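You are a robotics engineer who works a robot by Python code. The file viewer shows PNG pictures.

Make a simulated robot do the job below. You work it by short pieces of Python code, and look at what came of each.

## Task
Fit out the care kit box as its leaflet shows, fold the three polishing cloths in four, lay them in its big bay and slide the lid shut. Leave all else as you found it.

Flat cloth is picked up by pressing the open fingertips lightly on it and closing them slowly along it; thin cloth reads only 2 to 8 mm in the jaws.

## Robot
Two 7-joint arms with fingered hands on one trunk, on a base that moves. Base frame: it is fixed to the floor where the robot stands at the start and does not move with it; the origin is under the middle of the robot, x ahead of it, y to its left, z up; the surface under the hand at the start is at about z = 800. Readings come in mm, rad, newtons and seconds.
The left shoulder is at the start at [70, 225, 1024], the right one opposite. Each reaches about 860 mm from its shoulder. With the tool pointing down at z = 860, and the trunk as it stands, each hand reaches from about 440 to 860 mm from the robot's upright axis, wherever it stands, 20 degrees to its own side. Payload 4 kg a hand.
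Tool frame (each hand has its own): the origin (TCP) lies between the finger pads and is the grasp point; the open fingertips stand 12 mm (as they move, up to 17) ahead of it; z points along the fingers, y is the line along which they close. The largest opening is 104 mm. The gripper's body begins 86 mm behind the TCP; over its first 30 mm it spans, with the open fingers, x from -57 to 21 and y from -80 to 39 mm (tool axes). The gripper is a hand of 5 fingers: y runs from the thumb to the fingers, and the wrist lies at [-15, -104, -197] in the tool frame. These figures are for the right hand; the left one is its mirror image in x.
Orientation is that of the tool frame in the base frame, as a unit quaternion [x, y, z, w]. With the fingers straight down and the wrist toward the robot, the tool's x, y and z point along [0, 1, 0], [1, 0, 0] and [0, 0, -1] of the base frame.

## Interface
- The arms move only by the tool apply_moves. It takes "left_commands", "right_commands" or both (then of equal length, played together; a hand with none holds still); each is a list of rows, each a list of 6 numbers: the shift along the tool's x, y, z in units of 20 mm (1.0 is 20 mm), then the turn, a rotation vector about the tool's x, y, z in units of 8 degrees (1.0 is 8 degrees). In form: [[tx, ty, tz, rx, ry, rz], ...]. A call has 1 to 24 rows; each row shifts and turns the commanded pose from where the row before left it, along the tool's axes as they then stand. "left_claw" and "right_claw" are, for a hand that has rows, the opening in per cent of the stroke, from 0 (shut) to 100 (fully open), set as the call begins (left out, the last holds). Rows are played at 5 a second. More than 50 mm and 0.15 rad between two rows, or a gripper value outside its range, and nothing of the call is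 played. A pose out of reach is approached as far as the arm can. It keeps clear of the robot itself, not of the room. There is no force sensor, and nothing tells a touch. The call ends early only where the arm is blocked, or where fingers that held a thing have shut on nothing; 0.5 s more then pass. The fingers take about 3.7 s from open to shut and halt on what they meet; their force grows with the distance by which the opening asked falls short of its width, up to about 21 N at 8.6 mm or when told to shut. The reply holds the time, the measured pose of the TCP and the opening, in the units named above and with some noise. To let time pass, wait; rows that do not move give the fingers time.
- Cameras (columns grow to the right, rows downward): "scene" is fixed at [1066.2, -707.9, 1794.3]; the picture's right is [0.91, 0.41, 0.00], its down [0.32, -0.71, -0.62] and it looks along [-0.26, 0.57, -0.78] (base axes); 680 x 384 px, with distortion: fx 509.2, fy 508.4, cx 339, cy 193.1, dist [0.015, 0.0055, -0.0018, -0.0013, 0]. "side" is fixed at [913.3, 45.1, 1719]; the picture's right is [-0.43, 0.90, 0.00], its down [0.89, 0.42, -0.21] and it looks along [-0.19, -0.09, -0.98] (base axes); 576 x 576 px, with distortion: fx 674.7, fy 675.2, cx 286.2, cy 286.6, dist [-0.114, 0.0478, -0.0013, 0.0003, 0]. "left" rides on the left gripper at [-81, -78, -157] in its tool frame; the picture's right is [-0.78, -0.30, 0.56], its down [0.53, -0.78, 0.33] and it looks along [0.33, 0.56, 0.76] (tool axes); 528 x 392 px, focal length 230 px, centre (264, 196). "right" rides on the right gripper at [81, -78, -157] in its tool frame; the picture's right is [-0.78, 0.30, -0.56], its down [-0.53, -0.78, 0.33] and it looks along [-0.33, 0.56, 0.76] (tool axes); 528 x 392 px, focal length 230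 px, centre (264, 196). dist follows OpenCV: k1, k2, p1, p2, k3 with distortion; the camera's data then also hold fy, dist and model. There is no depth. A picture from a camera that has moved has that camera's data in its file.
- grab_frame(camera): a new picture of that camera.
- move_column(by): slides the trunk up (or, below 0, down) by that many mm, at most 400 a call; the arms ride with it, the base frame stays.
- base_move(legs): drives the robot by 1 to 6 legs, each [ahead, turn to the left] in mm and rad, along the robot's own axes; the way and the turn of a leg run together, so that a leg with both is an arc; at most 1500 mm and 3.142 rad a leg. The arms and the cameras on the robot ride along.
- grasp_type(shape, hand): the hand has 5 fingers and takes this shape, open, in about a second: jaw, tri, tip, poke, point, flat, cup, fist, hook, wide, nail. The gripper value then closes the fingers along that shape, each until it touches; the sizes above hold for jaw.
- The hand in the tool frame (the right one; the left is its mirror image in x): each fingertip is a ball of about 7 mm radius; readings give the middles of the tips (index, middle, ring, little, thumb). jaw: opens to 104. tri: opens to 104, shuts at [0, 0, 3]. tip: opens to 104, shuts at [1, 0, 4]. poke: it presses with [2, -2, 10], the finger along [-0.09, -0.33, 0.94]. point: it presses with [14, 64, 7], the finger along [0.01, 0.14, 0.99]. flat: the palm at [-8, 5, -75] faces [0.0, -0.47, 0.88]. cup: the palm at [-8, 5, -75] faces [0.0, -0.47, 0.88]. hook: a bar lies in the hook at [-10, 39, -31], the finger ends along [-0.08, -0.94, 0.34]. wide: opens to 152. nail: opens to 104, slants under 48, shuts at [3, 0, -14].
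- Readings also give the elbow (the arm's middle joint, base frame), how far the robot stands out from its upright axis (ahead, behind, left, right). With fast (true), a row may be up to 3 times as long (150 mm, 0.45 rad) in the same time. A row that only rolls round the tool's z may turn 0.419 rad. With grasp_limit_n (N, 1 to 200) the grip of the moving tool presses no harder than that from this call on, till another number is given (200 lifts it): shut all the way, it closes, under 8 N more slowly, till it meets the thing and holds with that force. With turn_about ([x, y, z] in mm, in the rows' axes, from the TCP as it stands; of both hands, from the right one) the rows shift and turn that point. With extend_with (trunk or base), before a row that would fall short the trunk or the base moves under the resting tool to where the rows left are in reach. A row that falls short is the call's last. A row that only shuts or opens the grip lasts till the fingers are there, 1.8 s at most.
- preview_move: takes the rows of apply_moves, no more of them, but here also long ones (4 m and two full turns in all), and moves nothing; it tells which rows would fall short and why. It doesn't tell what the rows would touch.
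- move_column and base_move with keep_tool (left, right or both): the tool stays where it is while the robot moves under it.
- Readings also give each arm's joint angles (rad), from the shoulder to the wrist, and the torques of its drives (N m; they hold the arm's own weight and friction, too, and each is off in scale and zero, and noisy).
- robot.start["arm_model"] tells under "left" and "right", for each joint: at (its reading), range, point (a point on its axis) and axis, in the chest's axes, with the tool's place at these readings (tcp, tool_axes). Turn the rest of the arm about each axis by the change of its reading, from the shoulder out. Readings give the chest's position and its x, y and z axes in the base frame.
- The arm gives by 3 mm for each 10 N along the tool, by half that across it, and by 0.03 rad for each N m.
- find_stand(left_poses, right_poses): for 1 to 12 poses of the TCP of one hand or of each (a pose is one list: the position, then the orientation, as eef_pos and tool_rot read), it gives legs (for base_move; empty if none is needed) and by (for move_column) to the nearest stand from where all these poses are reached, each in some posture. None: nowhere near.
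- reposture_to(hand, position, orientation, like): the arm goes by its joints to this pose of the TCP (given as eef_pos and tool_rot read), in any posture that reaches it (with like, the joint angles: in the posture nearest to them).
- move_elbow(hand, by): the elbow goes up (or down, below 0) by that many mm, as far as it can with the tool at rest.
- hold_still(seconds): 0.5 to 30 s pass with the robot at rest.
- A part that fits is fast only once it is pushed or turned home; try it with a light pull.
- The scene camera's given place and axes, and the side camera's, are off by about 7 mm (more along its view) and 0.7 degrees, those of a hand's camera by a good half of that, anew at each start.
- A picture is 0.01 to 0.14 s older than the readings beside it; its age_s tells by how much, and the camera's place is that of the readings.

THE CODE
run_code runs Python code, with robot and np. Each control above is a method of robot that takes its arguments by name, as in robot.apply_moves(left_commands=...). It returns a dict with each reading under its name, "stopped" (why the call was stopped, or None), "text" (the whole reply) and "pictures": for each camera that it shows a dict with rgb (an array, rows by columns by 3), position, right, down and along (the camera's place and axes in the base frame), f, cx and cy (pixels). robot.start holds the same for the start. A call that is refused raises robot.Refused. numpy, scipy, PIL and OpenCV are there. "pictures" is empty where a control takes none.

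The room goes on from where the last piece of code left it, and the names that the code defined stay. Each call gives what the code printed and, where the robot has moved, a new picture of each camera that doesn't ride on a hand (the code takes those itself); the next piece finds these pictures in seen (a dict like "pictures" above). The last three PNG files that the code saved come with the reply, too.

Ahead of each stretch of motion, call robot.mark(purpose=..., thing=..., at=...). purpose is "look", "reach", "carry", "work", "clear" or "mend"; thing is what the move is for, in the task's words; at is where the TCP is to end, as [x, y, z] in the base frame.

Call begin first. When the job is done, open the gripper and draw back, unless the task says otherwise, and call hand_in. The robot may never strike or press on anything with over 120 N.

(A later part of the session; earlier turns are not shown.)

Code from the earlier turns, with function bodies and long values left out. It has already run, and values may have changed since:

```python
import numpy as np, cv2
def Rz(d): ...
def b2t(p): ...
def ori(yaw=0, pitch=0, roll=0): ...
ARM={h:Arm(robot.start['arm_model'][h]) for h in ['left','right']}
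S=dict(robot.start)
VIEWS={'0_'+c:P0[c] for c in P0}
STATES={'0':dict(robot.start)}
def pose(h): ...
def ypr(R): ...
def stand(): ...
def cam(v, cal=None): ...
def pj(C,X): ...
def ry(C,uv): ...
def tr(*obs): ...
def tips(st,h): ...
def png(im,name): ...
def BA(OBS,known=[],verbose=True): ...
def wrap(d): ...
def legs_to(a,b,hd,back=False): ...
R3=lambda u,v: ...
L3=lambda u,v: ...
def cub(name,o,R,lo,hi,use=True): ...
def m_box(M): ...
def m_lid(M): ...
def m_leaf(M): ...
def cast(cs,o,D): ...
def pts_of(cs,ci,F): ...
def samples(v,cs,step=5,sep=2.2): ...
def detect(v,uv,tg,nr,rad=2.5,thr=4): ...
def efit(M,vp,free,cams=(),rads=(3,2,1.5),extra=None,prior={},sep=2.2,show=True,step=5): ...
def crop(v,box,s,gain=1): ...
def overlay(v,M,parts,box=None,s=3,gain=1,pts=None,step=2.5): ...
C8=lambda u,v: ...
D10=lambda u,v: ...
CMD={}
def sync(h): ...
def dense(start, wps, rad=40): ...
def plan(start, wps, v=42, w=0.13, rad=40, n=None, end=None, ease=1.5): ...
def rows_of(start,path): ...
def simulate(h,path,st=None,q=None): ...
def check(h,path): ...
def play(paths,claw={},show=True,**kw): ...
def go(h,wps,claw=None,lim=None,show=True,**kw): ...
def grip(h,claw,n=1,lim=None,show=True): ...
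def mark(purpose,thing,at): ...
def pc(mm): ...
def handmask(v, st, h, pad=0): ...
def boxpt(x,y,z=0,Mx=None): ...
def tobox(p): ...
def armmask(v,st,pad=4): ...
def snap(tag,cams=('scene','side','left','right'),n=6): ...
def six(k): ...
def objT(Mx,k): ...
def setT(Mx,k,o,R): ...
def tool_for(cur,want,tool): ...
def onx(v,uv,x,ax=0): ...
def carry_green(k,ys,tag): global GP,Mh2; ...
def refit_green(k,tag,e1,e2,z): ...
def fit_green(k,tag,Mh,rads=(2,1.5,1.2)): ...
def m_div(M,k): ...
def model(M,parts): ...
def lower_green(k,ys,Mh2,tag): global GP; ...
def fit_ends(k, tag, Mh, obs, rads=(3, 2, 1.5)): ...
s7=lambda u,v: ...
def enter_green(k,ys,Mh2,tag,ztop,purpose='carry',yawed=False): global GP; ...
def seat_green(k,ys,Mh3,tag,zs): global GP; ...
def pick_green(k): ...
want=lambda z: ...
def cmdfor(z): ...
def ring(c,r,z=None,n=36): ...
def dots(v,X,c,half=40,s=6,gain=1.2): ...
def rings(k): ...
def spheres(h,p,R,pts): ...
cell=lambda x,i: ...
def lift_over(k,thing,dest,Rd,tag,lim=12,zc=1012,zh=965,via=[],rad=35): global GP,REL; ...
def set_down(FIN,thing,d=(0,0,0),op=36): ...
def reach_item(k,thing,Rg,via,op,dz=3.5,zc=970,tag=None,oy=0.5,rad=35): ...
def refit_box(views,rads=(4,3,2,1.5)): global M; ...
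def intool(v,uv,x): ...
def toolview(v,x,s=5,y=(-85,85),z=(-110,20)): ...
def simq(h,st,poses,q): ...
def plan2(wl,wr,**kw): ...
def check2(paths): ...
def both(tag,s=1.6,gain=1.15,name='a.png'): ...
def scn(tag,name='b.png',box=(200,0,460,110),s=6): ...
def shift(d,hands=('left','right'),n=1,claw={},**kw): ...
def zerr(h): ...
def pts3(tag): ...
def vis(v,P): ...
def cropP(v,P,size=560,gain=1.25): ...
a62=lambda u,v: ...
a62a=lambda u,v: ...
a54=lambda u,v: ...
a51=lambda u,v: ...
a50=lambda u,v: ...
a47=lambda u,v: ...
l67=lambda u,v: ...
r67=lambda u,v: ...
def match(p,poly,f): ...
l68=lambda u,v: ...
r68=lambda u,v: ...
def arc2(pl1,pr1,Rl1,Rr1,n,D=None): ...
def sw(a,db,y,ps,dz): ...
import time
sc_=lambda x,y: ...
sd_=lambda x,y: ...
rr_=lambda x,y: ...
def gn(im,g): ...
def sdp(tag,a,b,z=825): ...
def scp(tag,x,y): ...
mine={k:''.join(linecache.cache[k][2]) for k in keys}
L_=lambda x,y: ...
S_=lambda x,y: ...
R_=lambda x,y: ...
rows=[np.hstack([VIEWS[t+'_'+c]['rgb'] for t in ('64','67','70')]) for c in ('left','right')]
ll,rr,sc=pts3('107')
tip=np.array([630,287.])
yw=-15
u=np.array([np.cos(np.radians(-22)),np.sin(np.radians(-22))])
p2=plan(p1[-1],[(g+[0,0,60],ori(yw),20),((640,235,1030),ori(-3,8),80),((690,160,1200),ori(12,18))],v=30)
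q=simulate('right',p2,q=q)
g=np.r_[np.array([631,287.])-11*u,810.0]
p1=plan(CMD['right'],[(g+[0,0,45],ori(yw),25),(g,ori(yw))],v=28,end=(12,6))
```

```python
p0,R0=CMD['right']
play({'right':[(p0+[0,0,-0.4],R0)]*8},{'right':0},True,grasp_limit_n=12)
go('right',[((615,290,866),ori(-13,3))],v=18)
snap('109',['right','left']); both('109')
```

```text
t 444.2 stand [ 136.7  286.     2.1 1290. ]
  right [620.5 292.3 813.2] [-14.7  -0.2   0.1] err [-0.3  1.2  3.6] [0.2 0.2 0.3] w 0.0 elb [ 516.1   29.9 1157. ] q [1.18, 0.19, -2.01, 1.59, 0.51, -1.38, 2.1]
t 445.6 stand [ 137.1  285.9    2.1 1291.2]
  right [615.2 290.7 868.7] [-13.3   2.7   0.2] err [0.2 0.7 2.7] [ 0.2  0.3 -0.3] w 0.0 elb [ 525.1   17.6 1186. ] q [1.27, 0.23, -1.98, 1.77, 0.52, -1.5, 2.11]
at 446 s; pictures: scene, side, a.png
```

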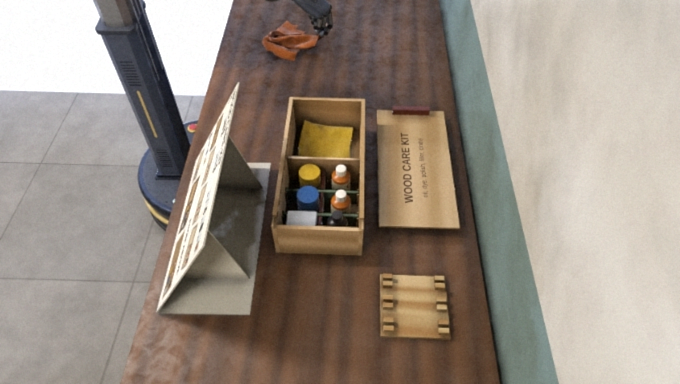

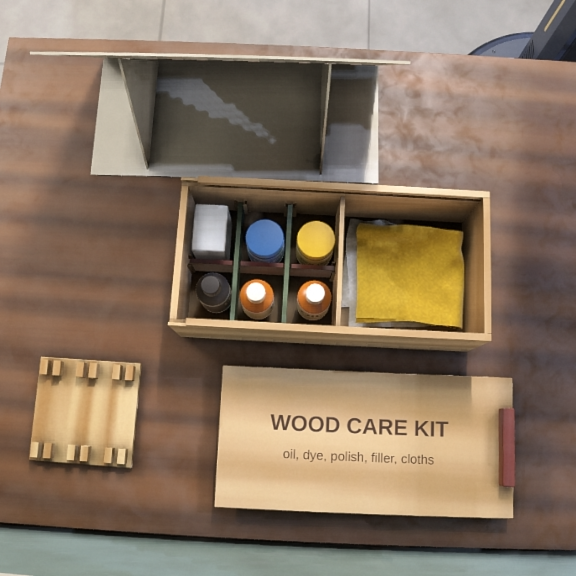

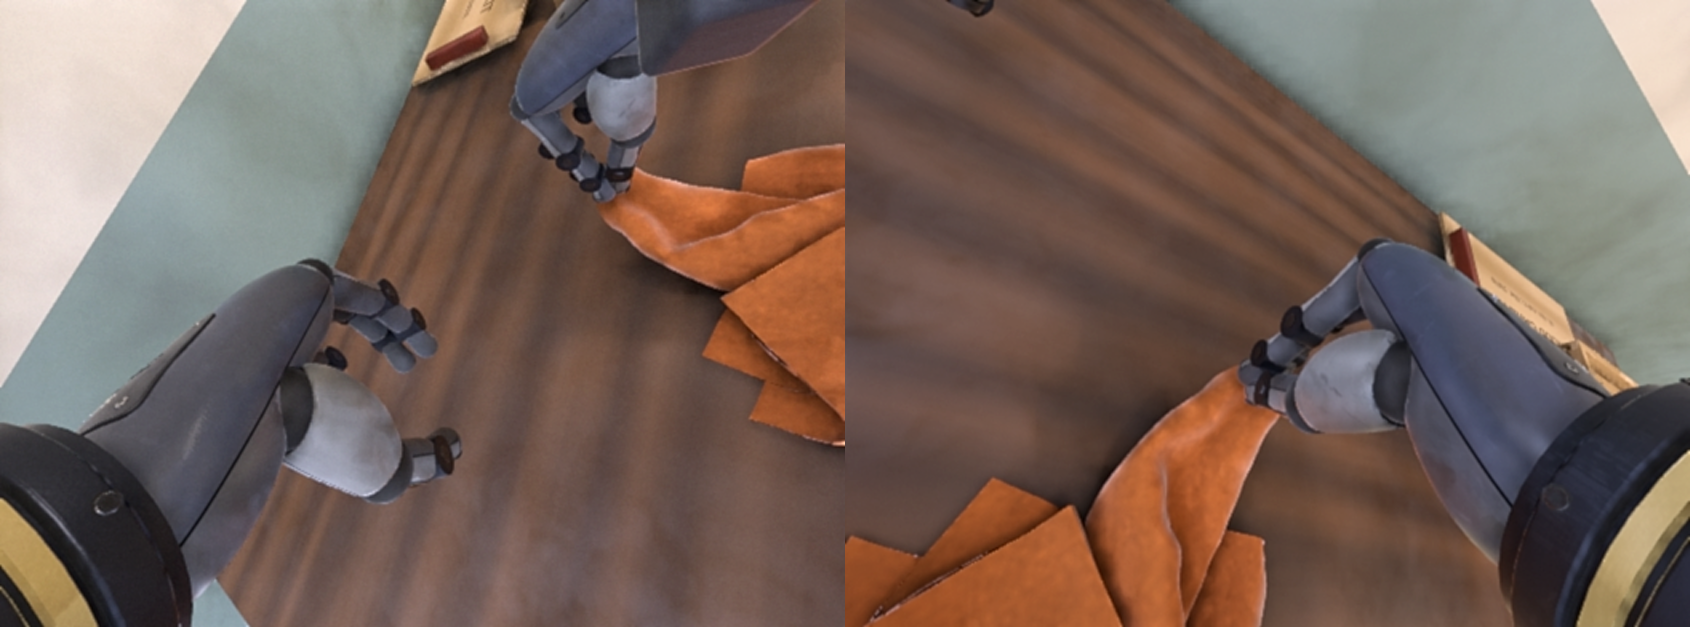

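```python
def gap(paths):
    st=stand(); Rc=Rz(st[2]); c=np.array([st[0],st[1],st[3]]); qs={h:np.array(S[h+'_joint angles']) for h in paths}; out=[]
    n=max(len(p) for p in paths.values())
    for i in range(n):
        sp={}
        for h in paths:
            p,R=paths[h][min(i,len(paths[h])-1)]; A_=ARM[h]; qs[h],e=A_.ik(Rc.T@(p-c),Rc.T@R,qs[h]); pts=A_.fk(qs[h])[2]
            C,r=spheres(h,p,R,pts@Rc.T+c); sx=1 if h=='right' else -1
            C=np.vstack([C,p+R@[-10*sx,20,-60],p+R@[0,10,-15]]); r=np.r_[r,35,22]; sp[h]=(C,r)
        d=np.linalg.norm(sp['left'][0][:,None]-sp['right'][0][None],axis=2)-sp['left'][1][:,None]-sp['right'][1][None]
        out.append(d.min())
    return np.round(out).astype(int).tolist()
pr=plan(CMD['right'],[((630,240,1020),ori(-3,8),80),((690,170,1200),ori(12,18))],v=30)
pl=plan(CMD['left'],[((620,345,925),ori(-50,35))],v=24)
pl=[CMD['left']]*(len(pr)-len(pl))+pl
paths={'left':pl,'right':pr}; print(gap(paths))
mark("mend","orange polishing cloth",(690,170,1200))
if min(gap(paths))>25 and check2(paths):
    play(paths,{'left':pc(46)})
    snap('110',['right','left','scene']); both('110'); scn('110')
```

```text
[67, 67, 73, 86, 103, 124, 147, 171, 197, 205, 216, 231, 249, 255]
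sim left rows 14 ikerr 0.000 leaflet 542 swivel 72..102 (end 72) reach 434 limit 0.60 q [0.54, 0.83, -1.17, 1.91, 0.29, -0.17, 0.56]
sim right rows 14 ikerr 0.000 leaflet 192 swivel 96..102 (end 99) reach 432 limit 0.30 q [1.94, 0.88, -1.77, 2.18, 0.89, -1.15, 1.33]
preview: ['every row is in reach']
t 449.0 stand [ 137.3  285.9    2.1 1290.6]
  left [619.2 344.5 924.6] [-49.9  35.1   0.2] err [-0.8 -0.5 -0.4] [-0.  -0.2  0.2] w 45.2 elb [ 316.3  746.8 1088. ] q [0.52, 0.82, -1.15, 1.91, 0.29, -0.18, 0.54]
  right [ 691.1  170.7 1202.8] [12.1 18.   0.1] err [1.1 0.7 2.8] [0.1 0.  0.2] w 0.0 elb [ 434.6 -171.2 1367. ] q [1.93, 0.88, -1.75, 2.17, 0.9, -1.15, 1.32]
at 454 s; pictures: scene, side, a.png, b.png
```

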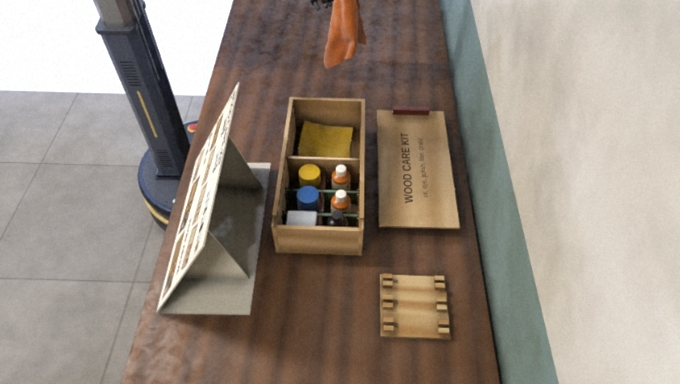

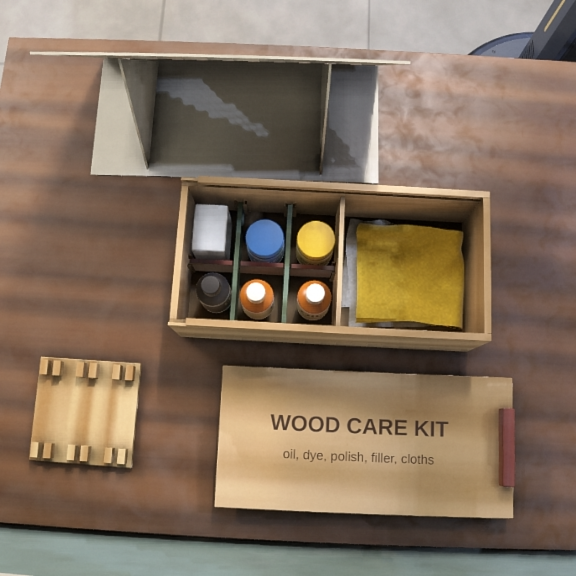

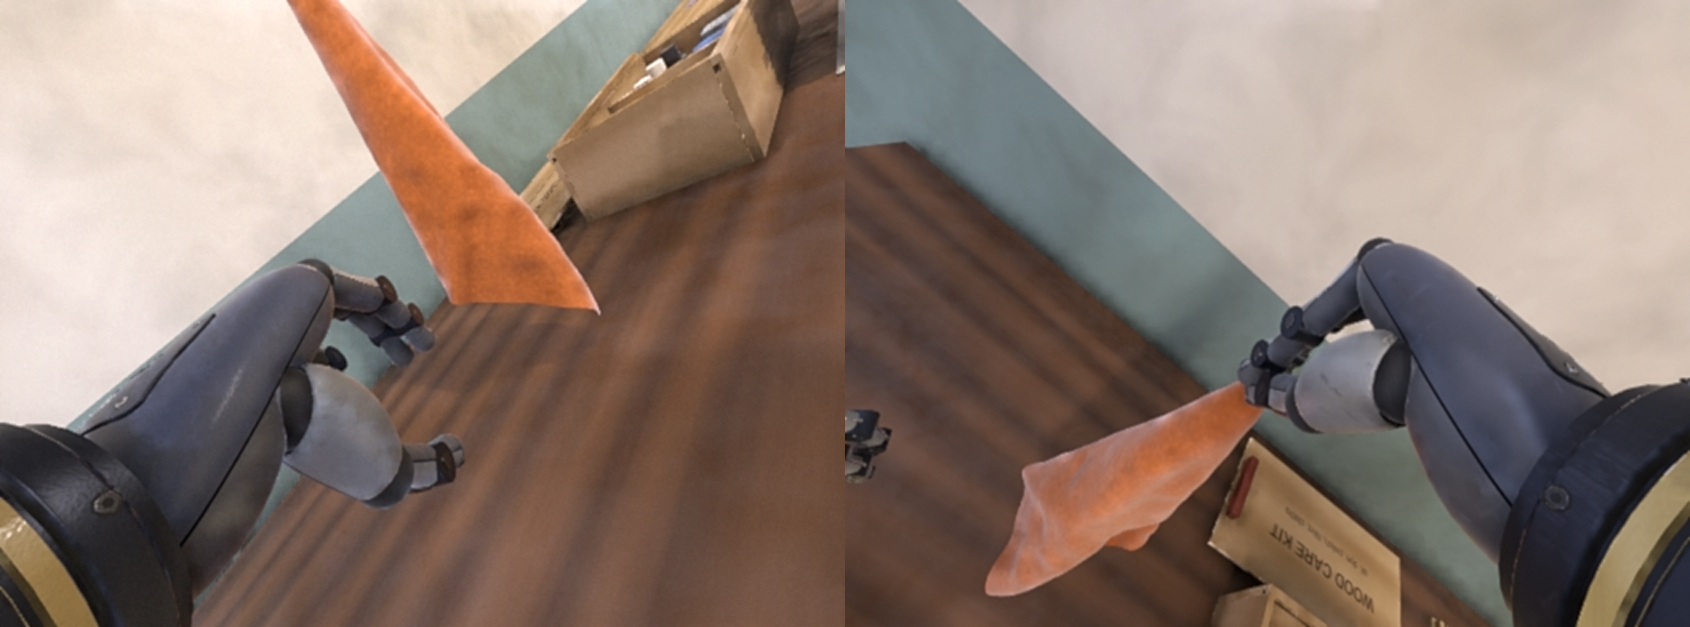

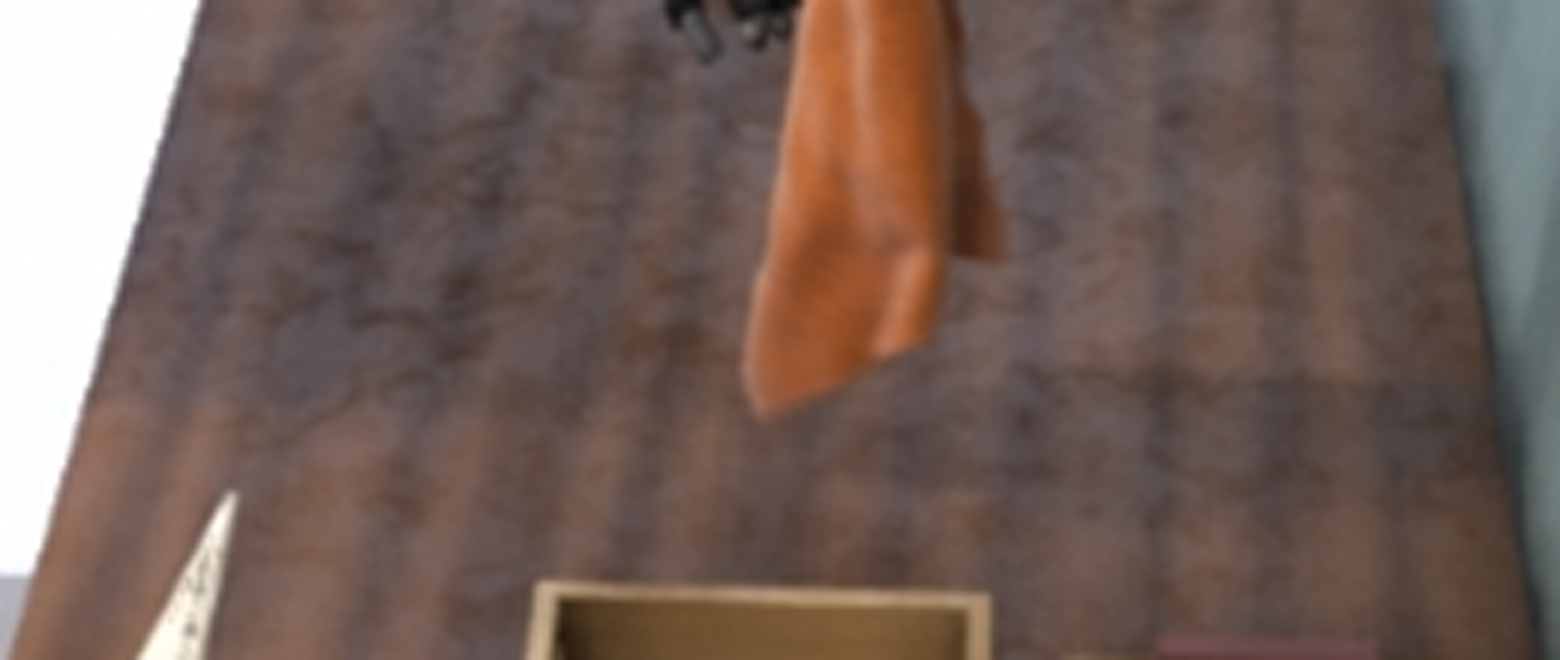

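```python
ll,rr,sc=pts3('110')
print('bottom',tr(ll((598,314)),sc((765,418))))
print('ll corner',tr(ll((452,302)),rr((1025,467))))
print('flap',tr(sc((1000,260)),rr((1160,525))),tr(sc((1000,260)),rr((1143,548))),tr(sc((1000,260)),ll((452,302))),tr(sc((925,345)),rr((1138,550))))
for yw,pe,ro in ((100,0,0),(110,0,0),(110,10,0),(125,0,0)):
    path=plan(CMD['right'],[((670,170,1200),ori(yw,pe,ro))],w=0.14); simulate('right',path)
```

```text
bottom (array([640.6, 170.2, 819. ]), [0.5, 0.5])
ll corner (array([701.8, 237.6, 909.1]), [0.1, 0.1])
flap (array([733.2, 106.4, 949.7]), [19.7, 19.7]) (array([722.5, 109.6, 944.1]), [30.9, 30.9]) (array([754. , 203.1, 888.9]), [1.6, 1.6]) (array([709. , 102. , 911.3]), [10.5, 10.5])
sim right rows 13 ikerr 0.000 leaflet 234 swivel 91..98 (end 91) reach 499 limit 0.34 q [1.8, 0.74, -1.6, 1.48, 2.26, -1.34, -0.98]
sim right rows 14 ikerr 0.000 leaflet 231 swivel 90..98 (end 90) reach 516 limit 0.34 q [1.79, 0.68, -1.58, 1.4, 2.3, -1.45, -1.15]
sim right rows 14 ikerr 0.000 leaflet 212 swivel 88..98 (end 88) reach 523 limit 0.34 q [1.71, 0.72, -1.53, 1.36, 2.42, -1.44, -1.23]
sim right rows 16 ikerr 0.000 leaflet 228 swivel 90..98 (end 90) reach 539 limit 0.34 q [1.77, 0.6, -1.57, 1.27, 2.34, -1.63, -1.39]
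at 454 s; pictures: none, as the robot has not moved
```

```python
mark("mend","orange polishing cloth",(670,170,1205))
path=plan(CMD['right'],[((670,170,1205),ori(112,0,0))],w=0.13)
if check('right',path):
    play({'right':path})
    snap('111',['right','left','scene']); both('111'); scn('111')
```

```text
sim right rows 16 ikerr 0.000 leaflet 231 swivel 90..98 (end 90) reach 520 limit 0.34 q [1.79, 0.67, -1.57, 1.37, 2.31, -1.49, -1.18]
preview: every row is in reach
t 457.1 stand [ 137.3  286.2    2.1 1290.5]
  right [ 670.9  170.8 1207.4] [112.1   0.4  -0. ] err [0.9 0.8 2.4] [0.3 0.1 0.1] w 0.0 elb [ 488.5 -114.5 1343. ] q [1.76, 0.66, -1.52, 1.36, 2.29, -1.51, -1.17]
at 459 s; pictures: scene, side, a.png, b.png
```

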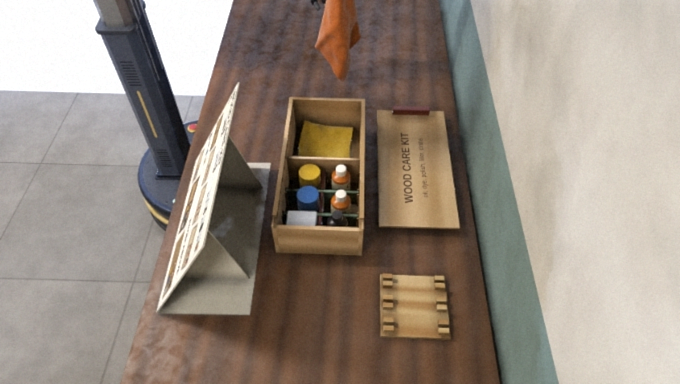

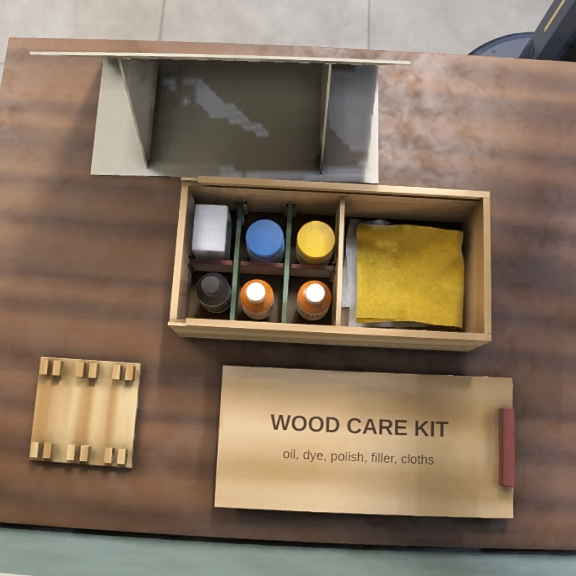

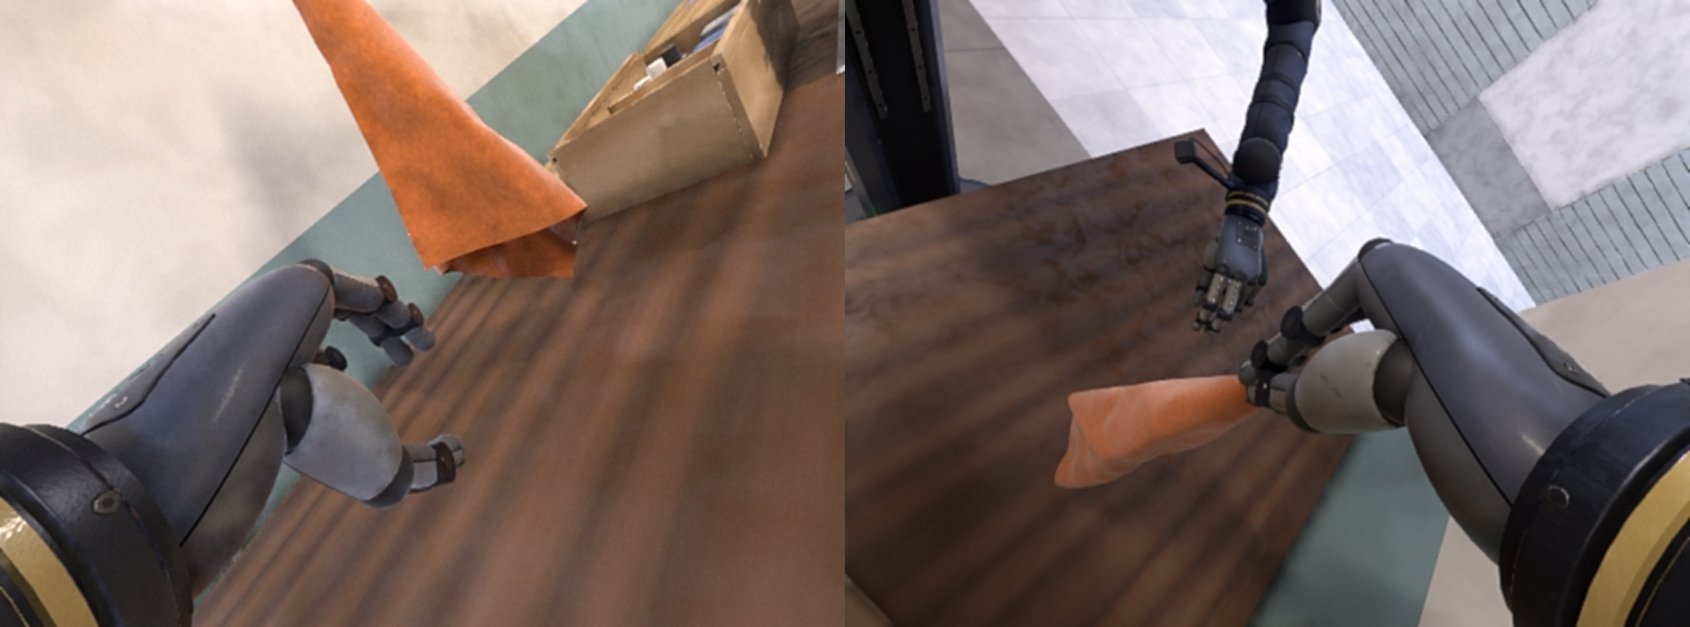

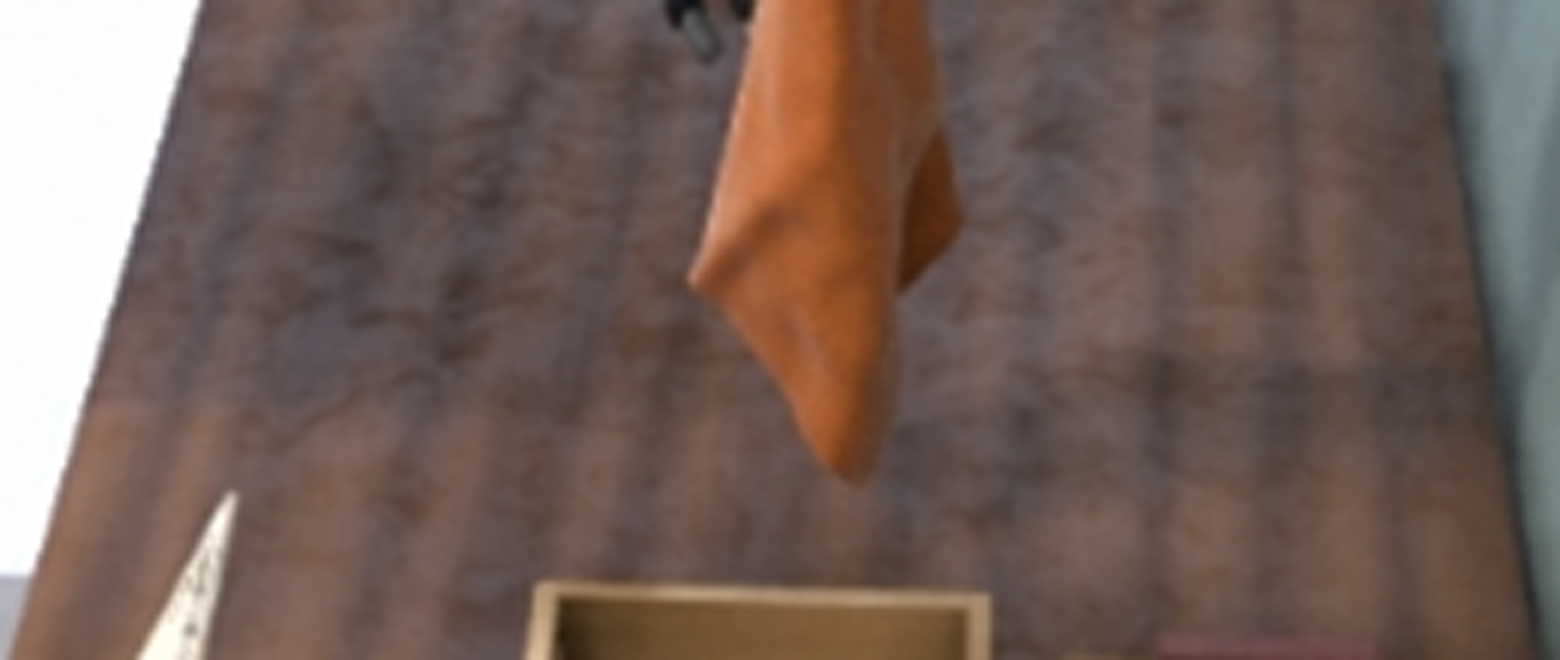

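```python
snap('111a',['right','left','scene'])
png(np.hstack([crop('111a_left',(170,0,390,190),5,1.15),crop('111a_scene',(305,0,381,95),10,1.25)]),'a.png')
png(crop('111a_right',(120,215,280,315),7,1.2),'b.png')
print(cam('111a_left')['o'])
```

```text
[ 456.5  406.1 1010.8]
at 459 s; pictures: a.png, b.png
```

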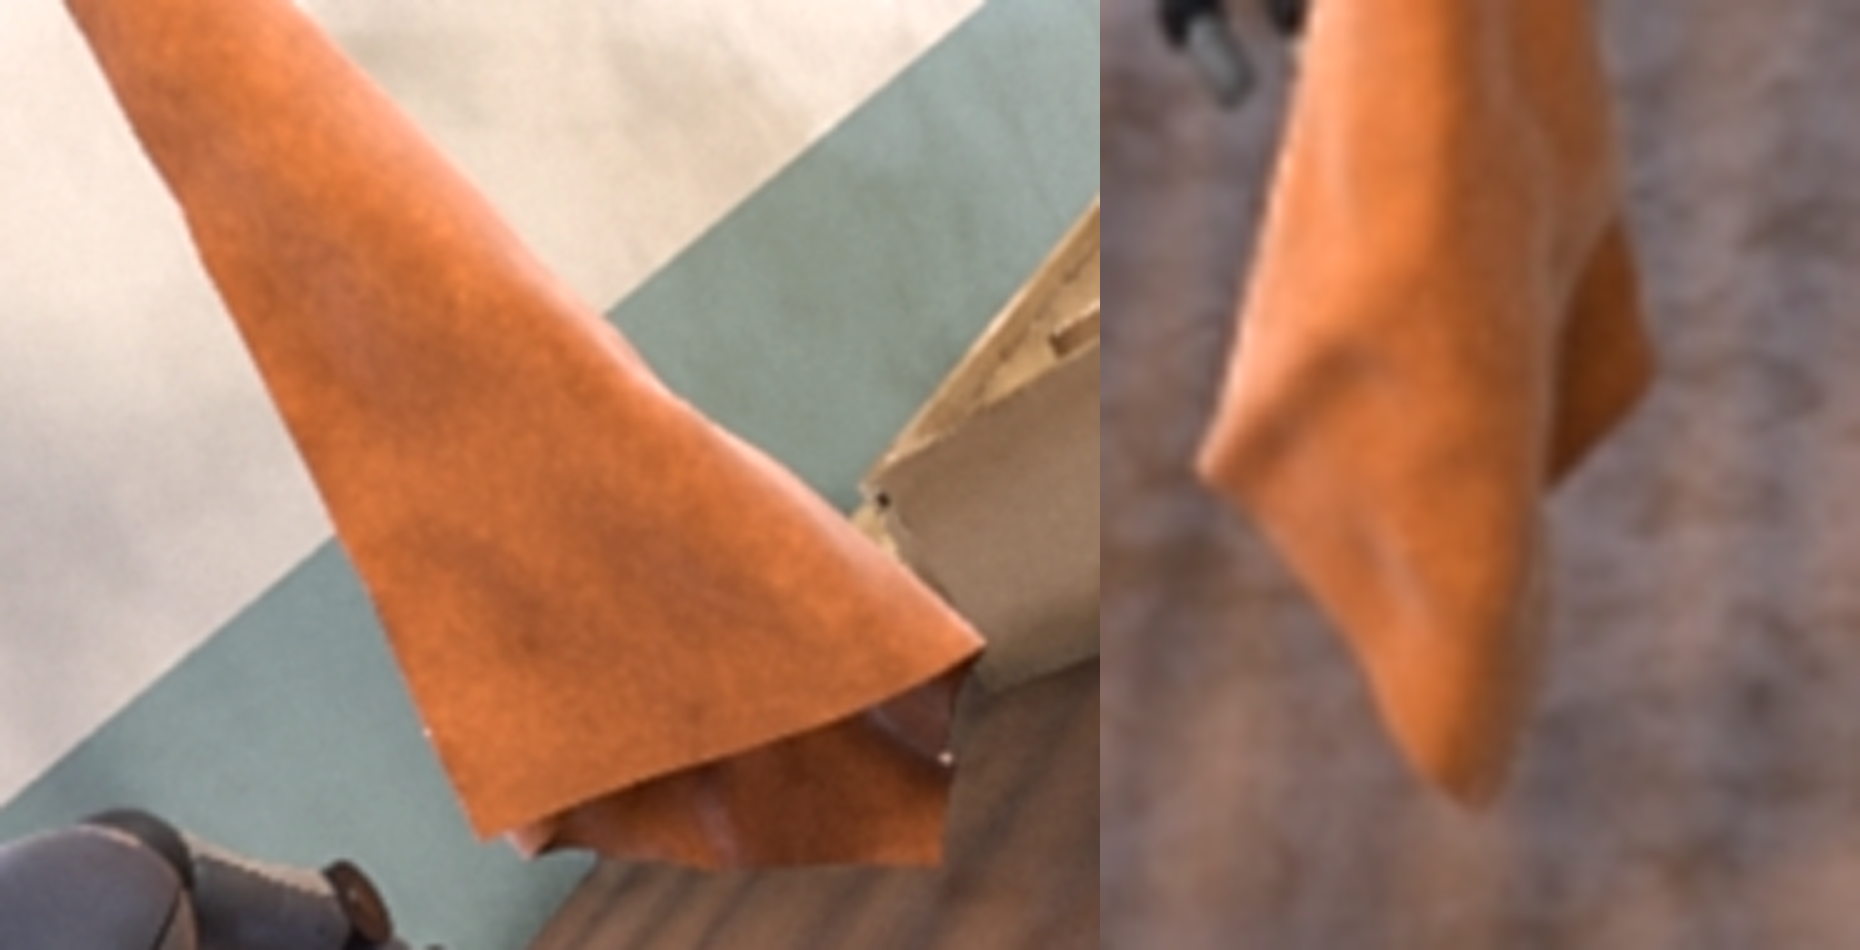

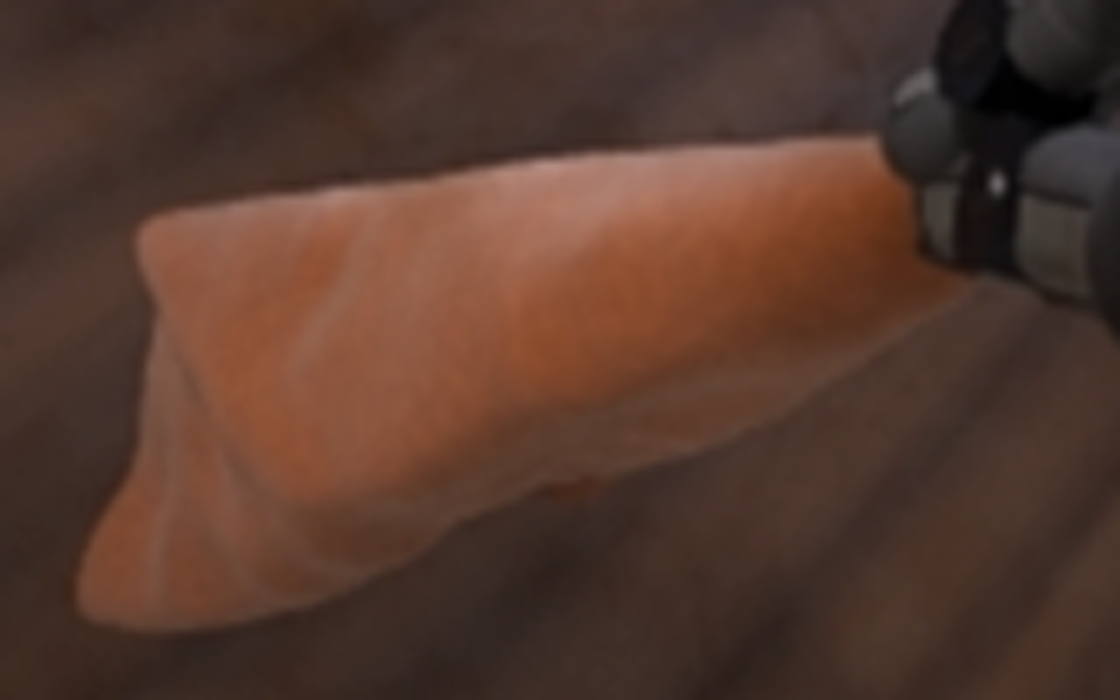

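```python
L_=lambda x,y:('111a_left',(170+x/5-.5,y/5-.5)); S_=lambda x,y:('111a_scene',(305+(x-1100)/10-.5,y/10-.5)); R_=lambda x,y:('111a_right',(120+x/7-.5,215+y/7-.5))
F=tr(L_(985,642),S_(1195,468),R_(137,235)); print('fold end',F)
print('bottom',tr(L_(942,865),S_(1478,812)))
print('far flap',tr(L_(530,858),S_(1660,370)),tr(L_(483,840),S_(1660,370)),tr(L_(428,735),S_(1660,370)))
o,d=ry(cam('111a_left'),L_(483,840)[1]); Pp=pose('right')[0]+[0,0,-3]
for t in range(270,370,10):
    X=o+d*t; print(t,X.round(),'to pinch %.0f to fold %.0f'%(np.linalg.norm(X-Pp),np.linalg.norm(X-F[0])),'angle %.0f'%np.degrees(np.arccos((Pp-X)@(F[0]-X)/np.linalg.norm(X-Pp)/np.linalg.norm(X-F[0]))),'scene',((pj(cam('111a_scene'),X)[0]-[305,0])*10+[1100,0]).round())
```

```text
fold end (array([606.9, 153.4, 910.8]), [0.5, 0.7, 0.6])
bottom (array([687. , 110.5, 825.7]), [0.9, 0.9])
far flap (array([739. , 198.2, 918.3]), [3.1, 3.1]) (array([742.8, 198.6, 926. ]), [10.7, 10.7]) (array([746.5, 177.9, 952.1]), [21.3, 21.3])
270 [673. 256. 953.] to pinch 265 to fold 129 angle 93 scene [1437.  126.]
280 [681. 250. 951.] to pinch 265 to fold 129 angle 93 scene [1464.  144.]
290 [689. 245. 949.] to pinch 266 to fold 129 angle 93 scene [1492.  163.]
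300 [697. 239. 947.] to pinch 267 to fold 130 angle 92 scene [1519.  181.]
310 [705. 233. 945.] to pinch 269 to fold 131 angle 91 scene [1547.  199.]
320 [713. 228. 943.] to pinch 271 to fold 134 angle 89 scene [1575.  218.]
330 [721. 222. 941.] to pinch 273 to fold 137 angle 88 scene [1603.  236.]
340 [729. 217. 939.] to pinch 276 to fold 141 angle 86 scene [1630.  254.]
350 [738. 211. 937.] to pinch 279 to fold 145 angle 84 scene [1658.  273.]
360 [746. 206. 934.] to pinch 282 to fold 150 angle 82 scene [1686.  291.]
at 459 s; pictures: none, as the robot has not moved
```

```python
RgL=[ori(-30,0,s) for s in (72,-72) if ori(-30,0,s)[1,2]<0][0]; print(ypr(RgL),RgL.round(2))
Tg=np.array([630,222,955.]); pre=Tg-75*RgL[:,2]; print(pre)
pr=plan(CMD['right'],[((625,165,1205),ori(135,0,0))],v=20,w=0.11)
pl=plan(CMD['left'],[(pre-25*RgL[:,2],RgL,20),(pre,RgL)],v=25,w=0.13)
print(len(pr),len(pl))
paths={'left':pl,'right':pr+[pr[-1]]*(len(pl)-len(pr))}; print(gap(paths)); ok=check2(paths)
q=simulate('left',pl); simulate('left',plan(pl[-1],[(Tg,RgL)]),q=q)
print([np.round(p+R@[-81,-78,-157]).tolist() for p,R in pl])
```

```text
[-30.   0. -72.] [[ 0.1  0.9 -0.5]
 [ 0.3 -0.5 -0.8]
 [-0.9  0.  -0.3]]
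[665.7 283.8 978.2]
6 13
[244, 239, 237, 236, 238, 239, 240, 241, 243, 240, 240, 231, 229]
sim left rows 13 ikerr 0.000 leaflet 533 swivel 74..137 (end 136) reach 544 limit 0.08 q [1.52, 0.35, -2.47, 1.25, 0.92, 0.84, 1.96]
sim right rows 13 ikerr 0.000 leaflet 233 swivel 87..88 (end 87) reach 520 limit 0.31 q [1.74, 0.65, -1.49, 1.44, 2.34, -1.7, -1.41]
preview: ['every row is in reach']
sim left rows 13 ikerr 0.000 leaflet 533 swivel 74..137 (end 136) reach 544 limit 0.08 q [1.52, 0.35, -2.47, 1.25, 0.92, 0.84, 1.96]
sim left rows 4 ikerr 0.000 leaflet 467 swivel 128..135 (end 128) reach 540 limit 0.11 q [1.43, 0.29, -2.37, 1.33, 1.0, 0.68, 1.8]
[[464.0, 412.0, 1015.0], [479.0, 414.0, 1033.0], [497.0, 417.0, 1050.0], [517.0, 421.0, 1065.0], [537.0, 425.0, 1079.0], [558.0, 429.0, 1090.0], [580.0, 434.0, 1099.0], [602.0, 438.0, 1106.0], [624.0, 443.0, 1110.0], [644.0, 447.0, 1110.0], [662.0, 452.0, 1106.0], [664.0, 437.0, 1106.0], [660.0, 430.0, 1104.0]]
at 459 s; pictures: scene, side
```

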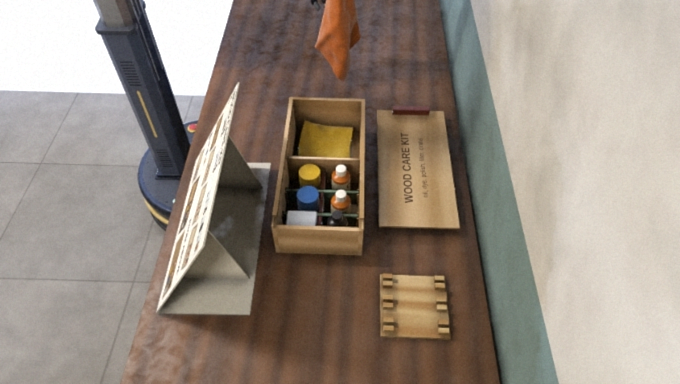

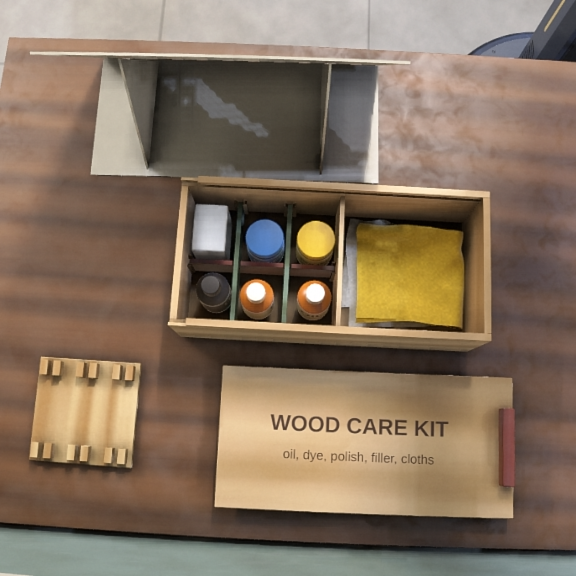

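```python
RgL=ori(-24,0,-72); Tg=np.array([626,222,955.]); pre=Tg-75*RgL[:,2]
pr=plan(CMD['right'],[((625,165,1205),ori(140,0,0))],v=20,w=0.11)
pl=plan(CMD['left'],[(pre-25*RgL[:,2],RgL,20),(pre,RgL)],v=25,w=0.13)
k=len(pr); print(k,len(pl))
if check2({'left':pl,'right':pr+[pr[-1]]*(len(pl)-k)}):
    mark("mend","orange polishing cloth",Tg)
    play({'left':pl[:k],'right':pr},{'left':pc(40)},show=False)
    time.sleep(1.5)
    snap('112a',['left'])
    play({'left':pl[k:]})
    snap('112',['right','left','scene'])
    png(np.hstack([crop('112a_left',(0,0,528,392),1.7,1.15),crop('112_left',(0,0,528,392),1.7,1.15)]),'a.png')
    png(np.hstack([crop('112_scene',(285,0,375,95),7,1.25),crop('112_right',(100,180,290,275+38),5,1.2)]),'b.png')
```

```text
6 13
sim left rows 13 ikerr 0.000 leaflet 535 swivel 74..130 (end 128) reach 515 limit 0.17 q [1.49, 0.46, -2.36, 1.41, 0.97, 0.67, 1.82]
sim right rows 13 ikerr 0.000 leaflet 234 swivel 87..88 (end 87) reach 520 limit 0.26 q [1.74, 0.62, -1.49, 1.41, 2.34, -1.75, -1.48]
preview: ['every row is in reach']
t 465.6 stand [ 137.3  285.9    2.1 1289.7]
  left [654.4 287.1 978.5] [-24.    0.2 -72.1] err [-0.6 -0.1  0.3] [-0.2 -0.1  0. ] w 38.2 elb [ 479.3  677.9 1230. ] q [1.4, 0.53, -2.2, 1.42, 0.76, 0.59, 1.94]
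at 466 s; pictures: scene, side, a.png, b.png
```

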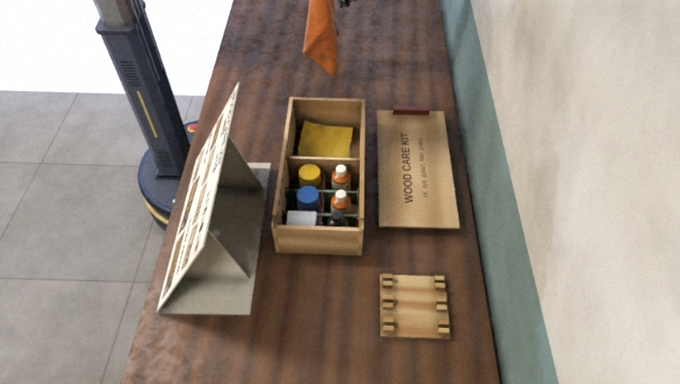

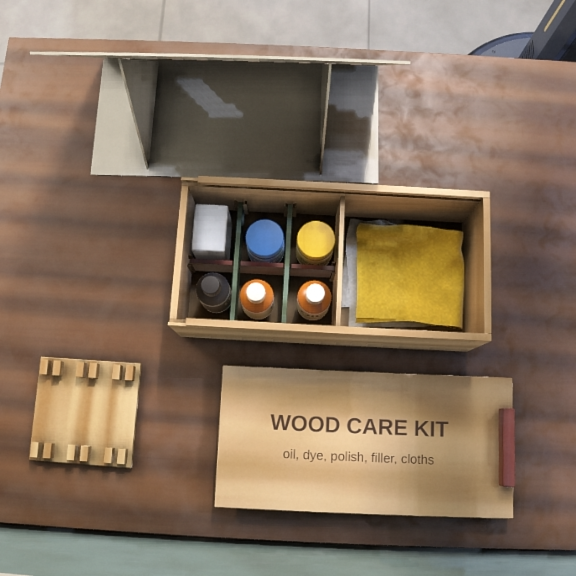

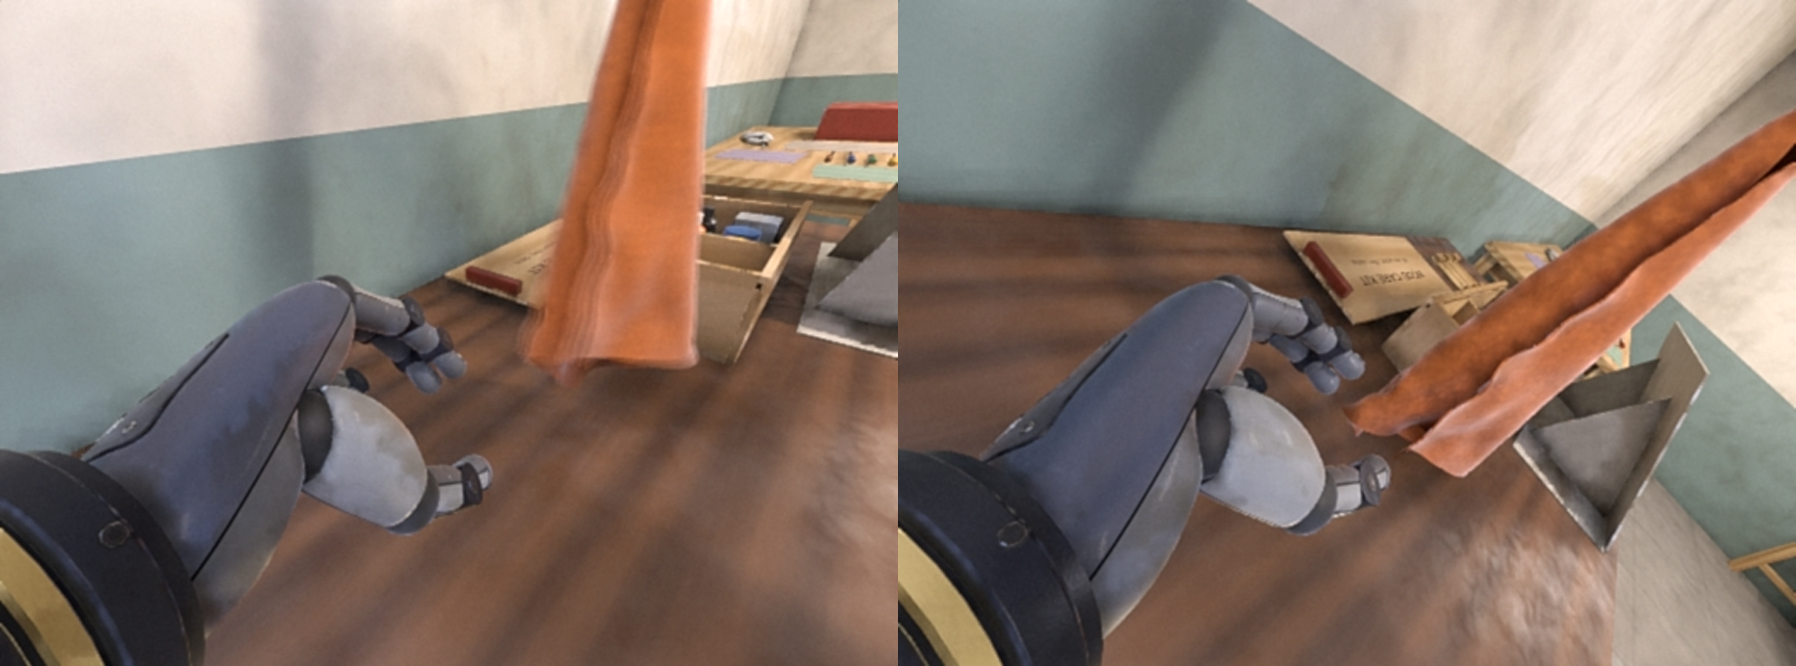

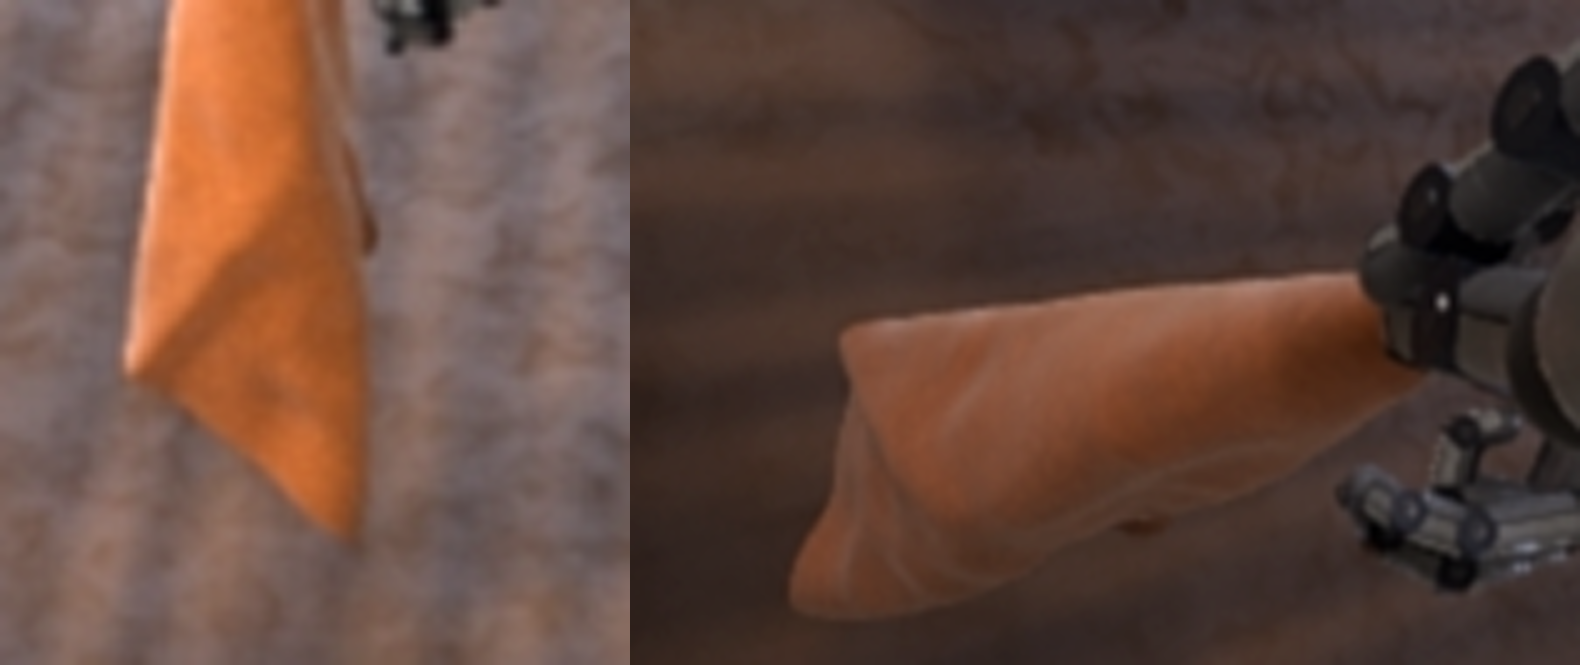

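```python
snap('112b',['right','left','scene'])
png(np.hstack([crop('112a_left',(290,140,420,240),7,1.15),crop('112b_left',(245,185,375,285),7,1.15)]),'a.png')
A_=lambda x,y:('112a_left',(x/1.7-.5,y/1.7-.5)); B_=lambda x,y:('112_left',((x-898)/1.7-.5,y/1.7-.5)); S_=lambda x,y:('112_scene',(285+x/7-.5,y/7-.5)); R_=lambda x,y:('112_right',(100+(x-630)/5-.5,180+y/5-.5))
F=tr(B_(1462,477),S_(128,372),R_(840,335)); print('fold',F)
print('corner',tr(A_(572,358),B_(1408,448)),tr(A_(560,360),B_(1408,448)),tr(A_(585,357),B_(1408,448)))
print('flap',tr(B_(1343,410),S_(375,245)),tr(B_(1343,410),R_(1145,535)))
o,d=ry(cam('112_left'),B_(1408,448)[1]); Pp=pose('right')[0]+[0,0,-3]
for t in range(220,310,10):
    X=o+d*t; print(t,X.round(),'to pinch %.0f to fold %.0f'%(np.linalg.norm(X-Pp),np.linalg.norm(X-F[0])),'angle %.0f'%np.degrees(np.arccos((Pp-X)@(F[0]-X)/np.linalg.norm(X-Pp)/np.linalg.norm(X-F[0]))),'mid',((pj(cam('112a_left'),X)[0]-[290,140]+.5)*7).round())
```

```text
fold (array([575.1, 127.8, 904.8]), [2.7, 2.8, 3.1])
corner (array([624.2, 233.8, 951.2]), [3.6, 3.6]) (array([624.8, 248.2, 959.8]), [5.5, 5.5]) (array([623.3, 216.7, 940.5]), [1.7, 1.7])
flap (array([672.2, 211.4, 911.3]), [0.5, 0.5]) (array([672.3, 213.3, 913. ]), [0.8, 0.8])
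220 [626. 257. 973.] to pinch 248 to fold 155 angle 96 mid [264. 408.]
230 [625. 249. 967.] to pinch 251 to fold 145 angle 98 mid [292. 422.]
240 [625. 241. 961.] to pinch 255 to fold 136 angle 99 mid [317. 435.]
250 [624. 233. 955.] to pinch 258 to fold 127 angle 100 mid [341. 447.]
260 [624. 225. 949.] to pinch 262 to fold 117 angle 101 mid [364. 458.]
270 [623. 217. 943.] to pinch 266 to fold 108 angle 101 mid [385. 469.]
280 [623. 209. 937.] to pinch 271 to fold 100 angle 101 mid [404. 479.]
290 [622. 201. 931.] to pinch 276 to fold 91 angle 101 mid [423. 488.]
300 [622. 193. 925.] to pinch 281 to fold 83 angle 100 mid [441. 497.]
at 466 s; pictures: a.png
```

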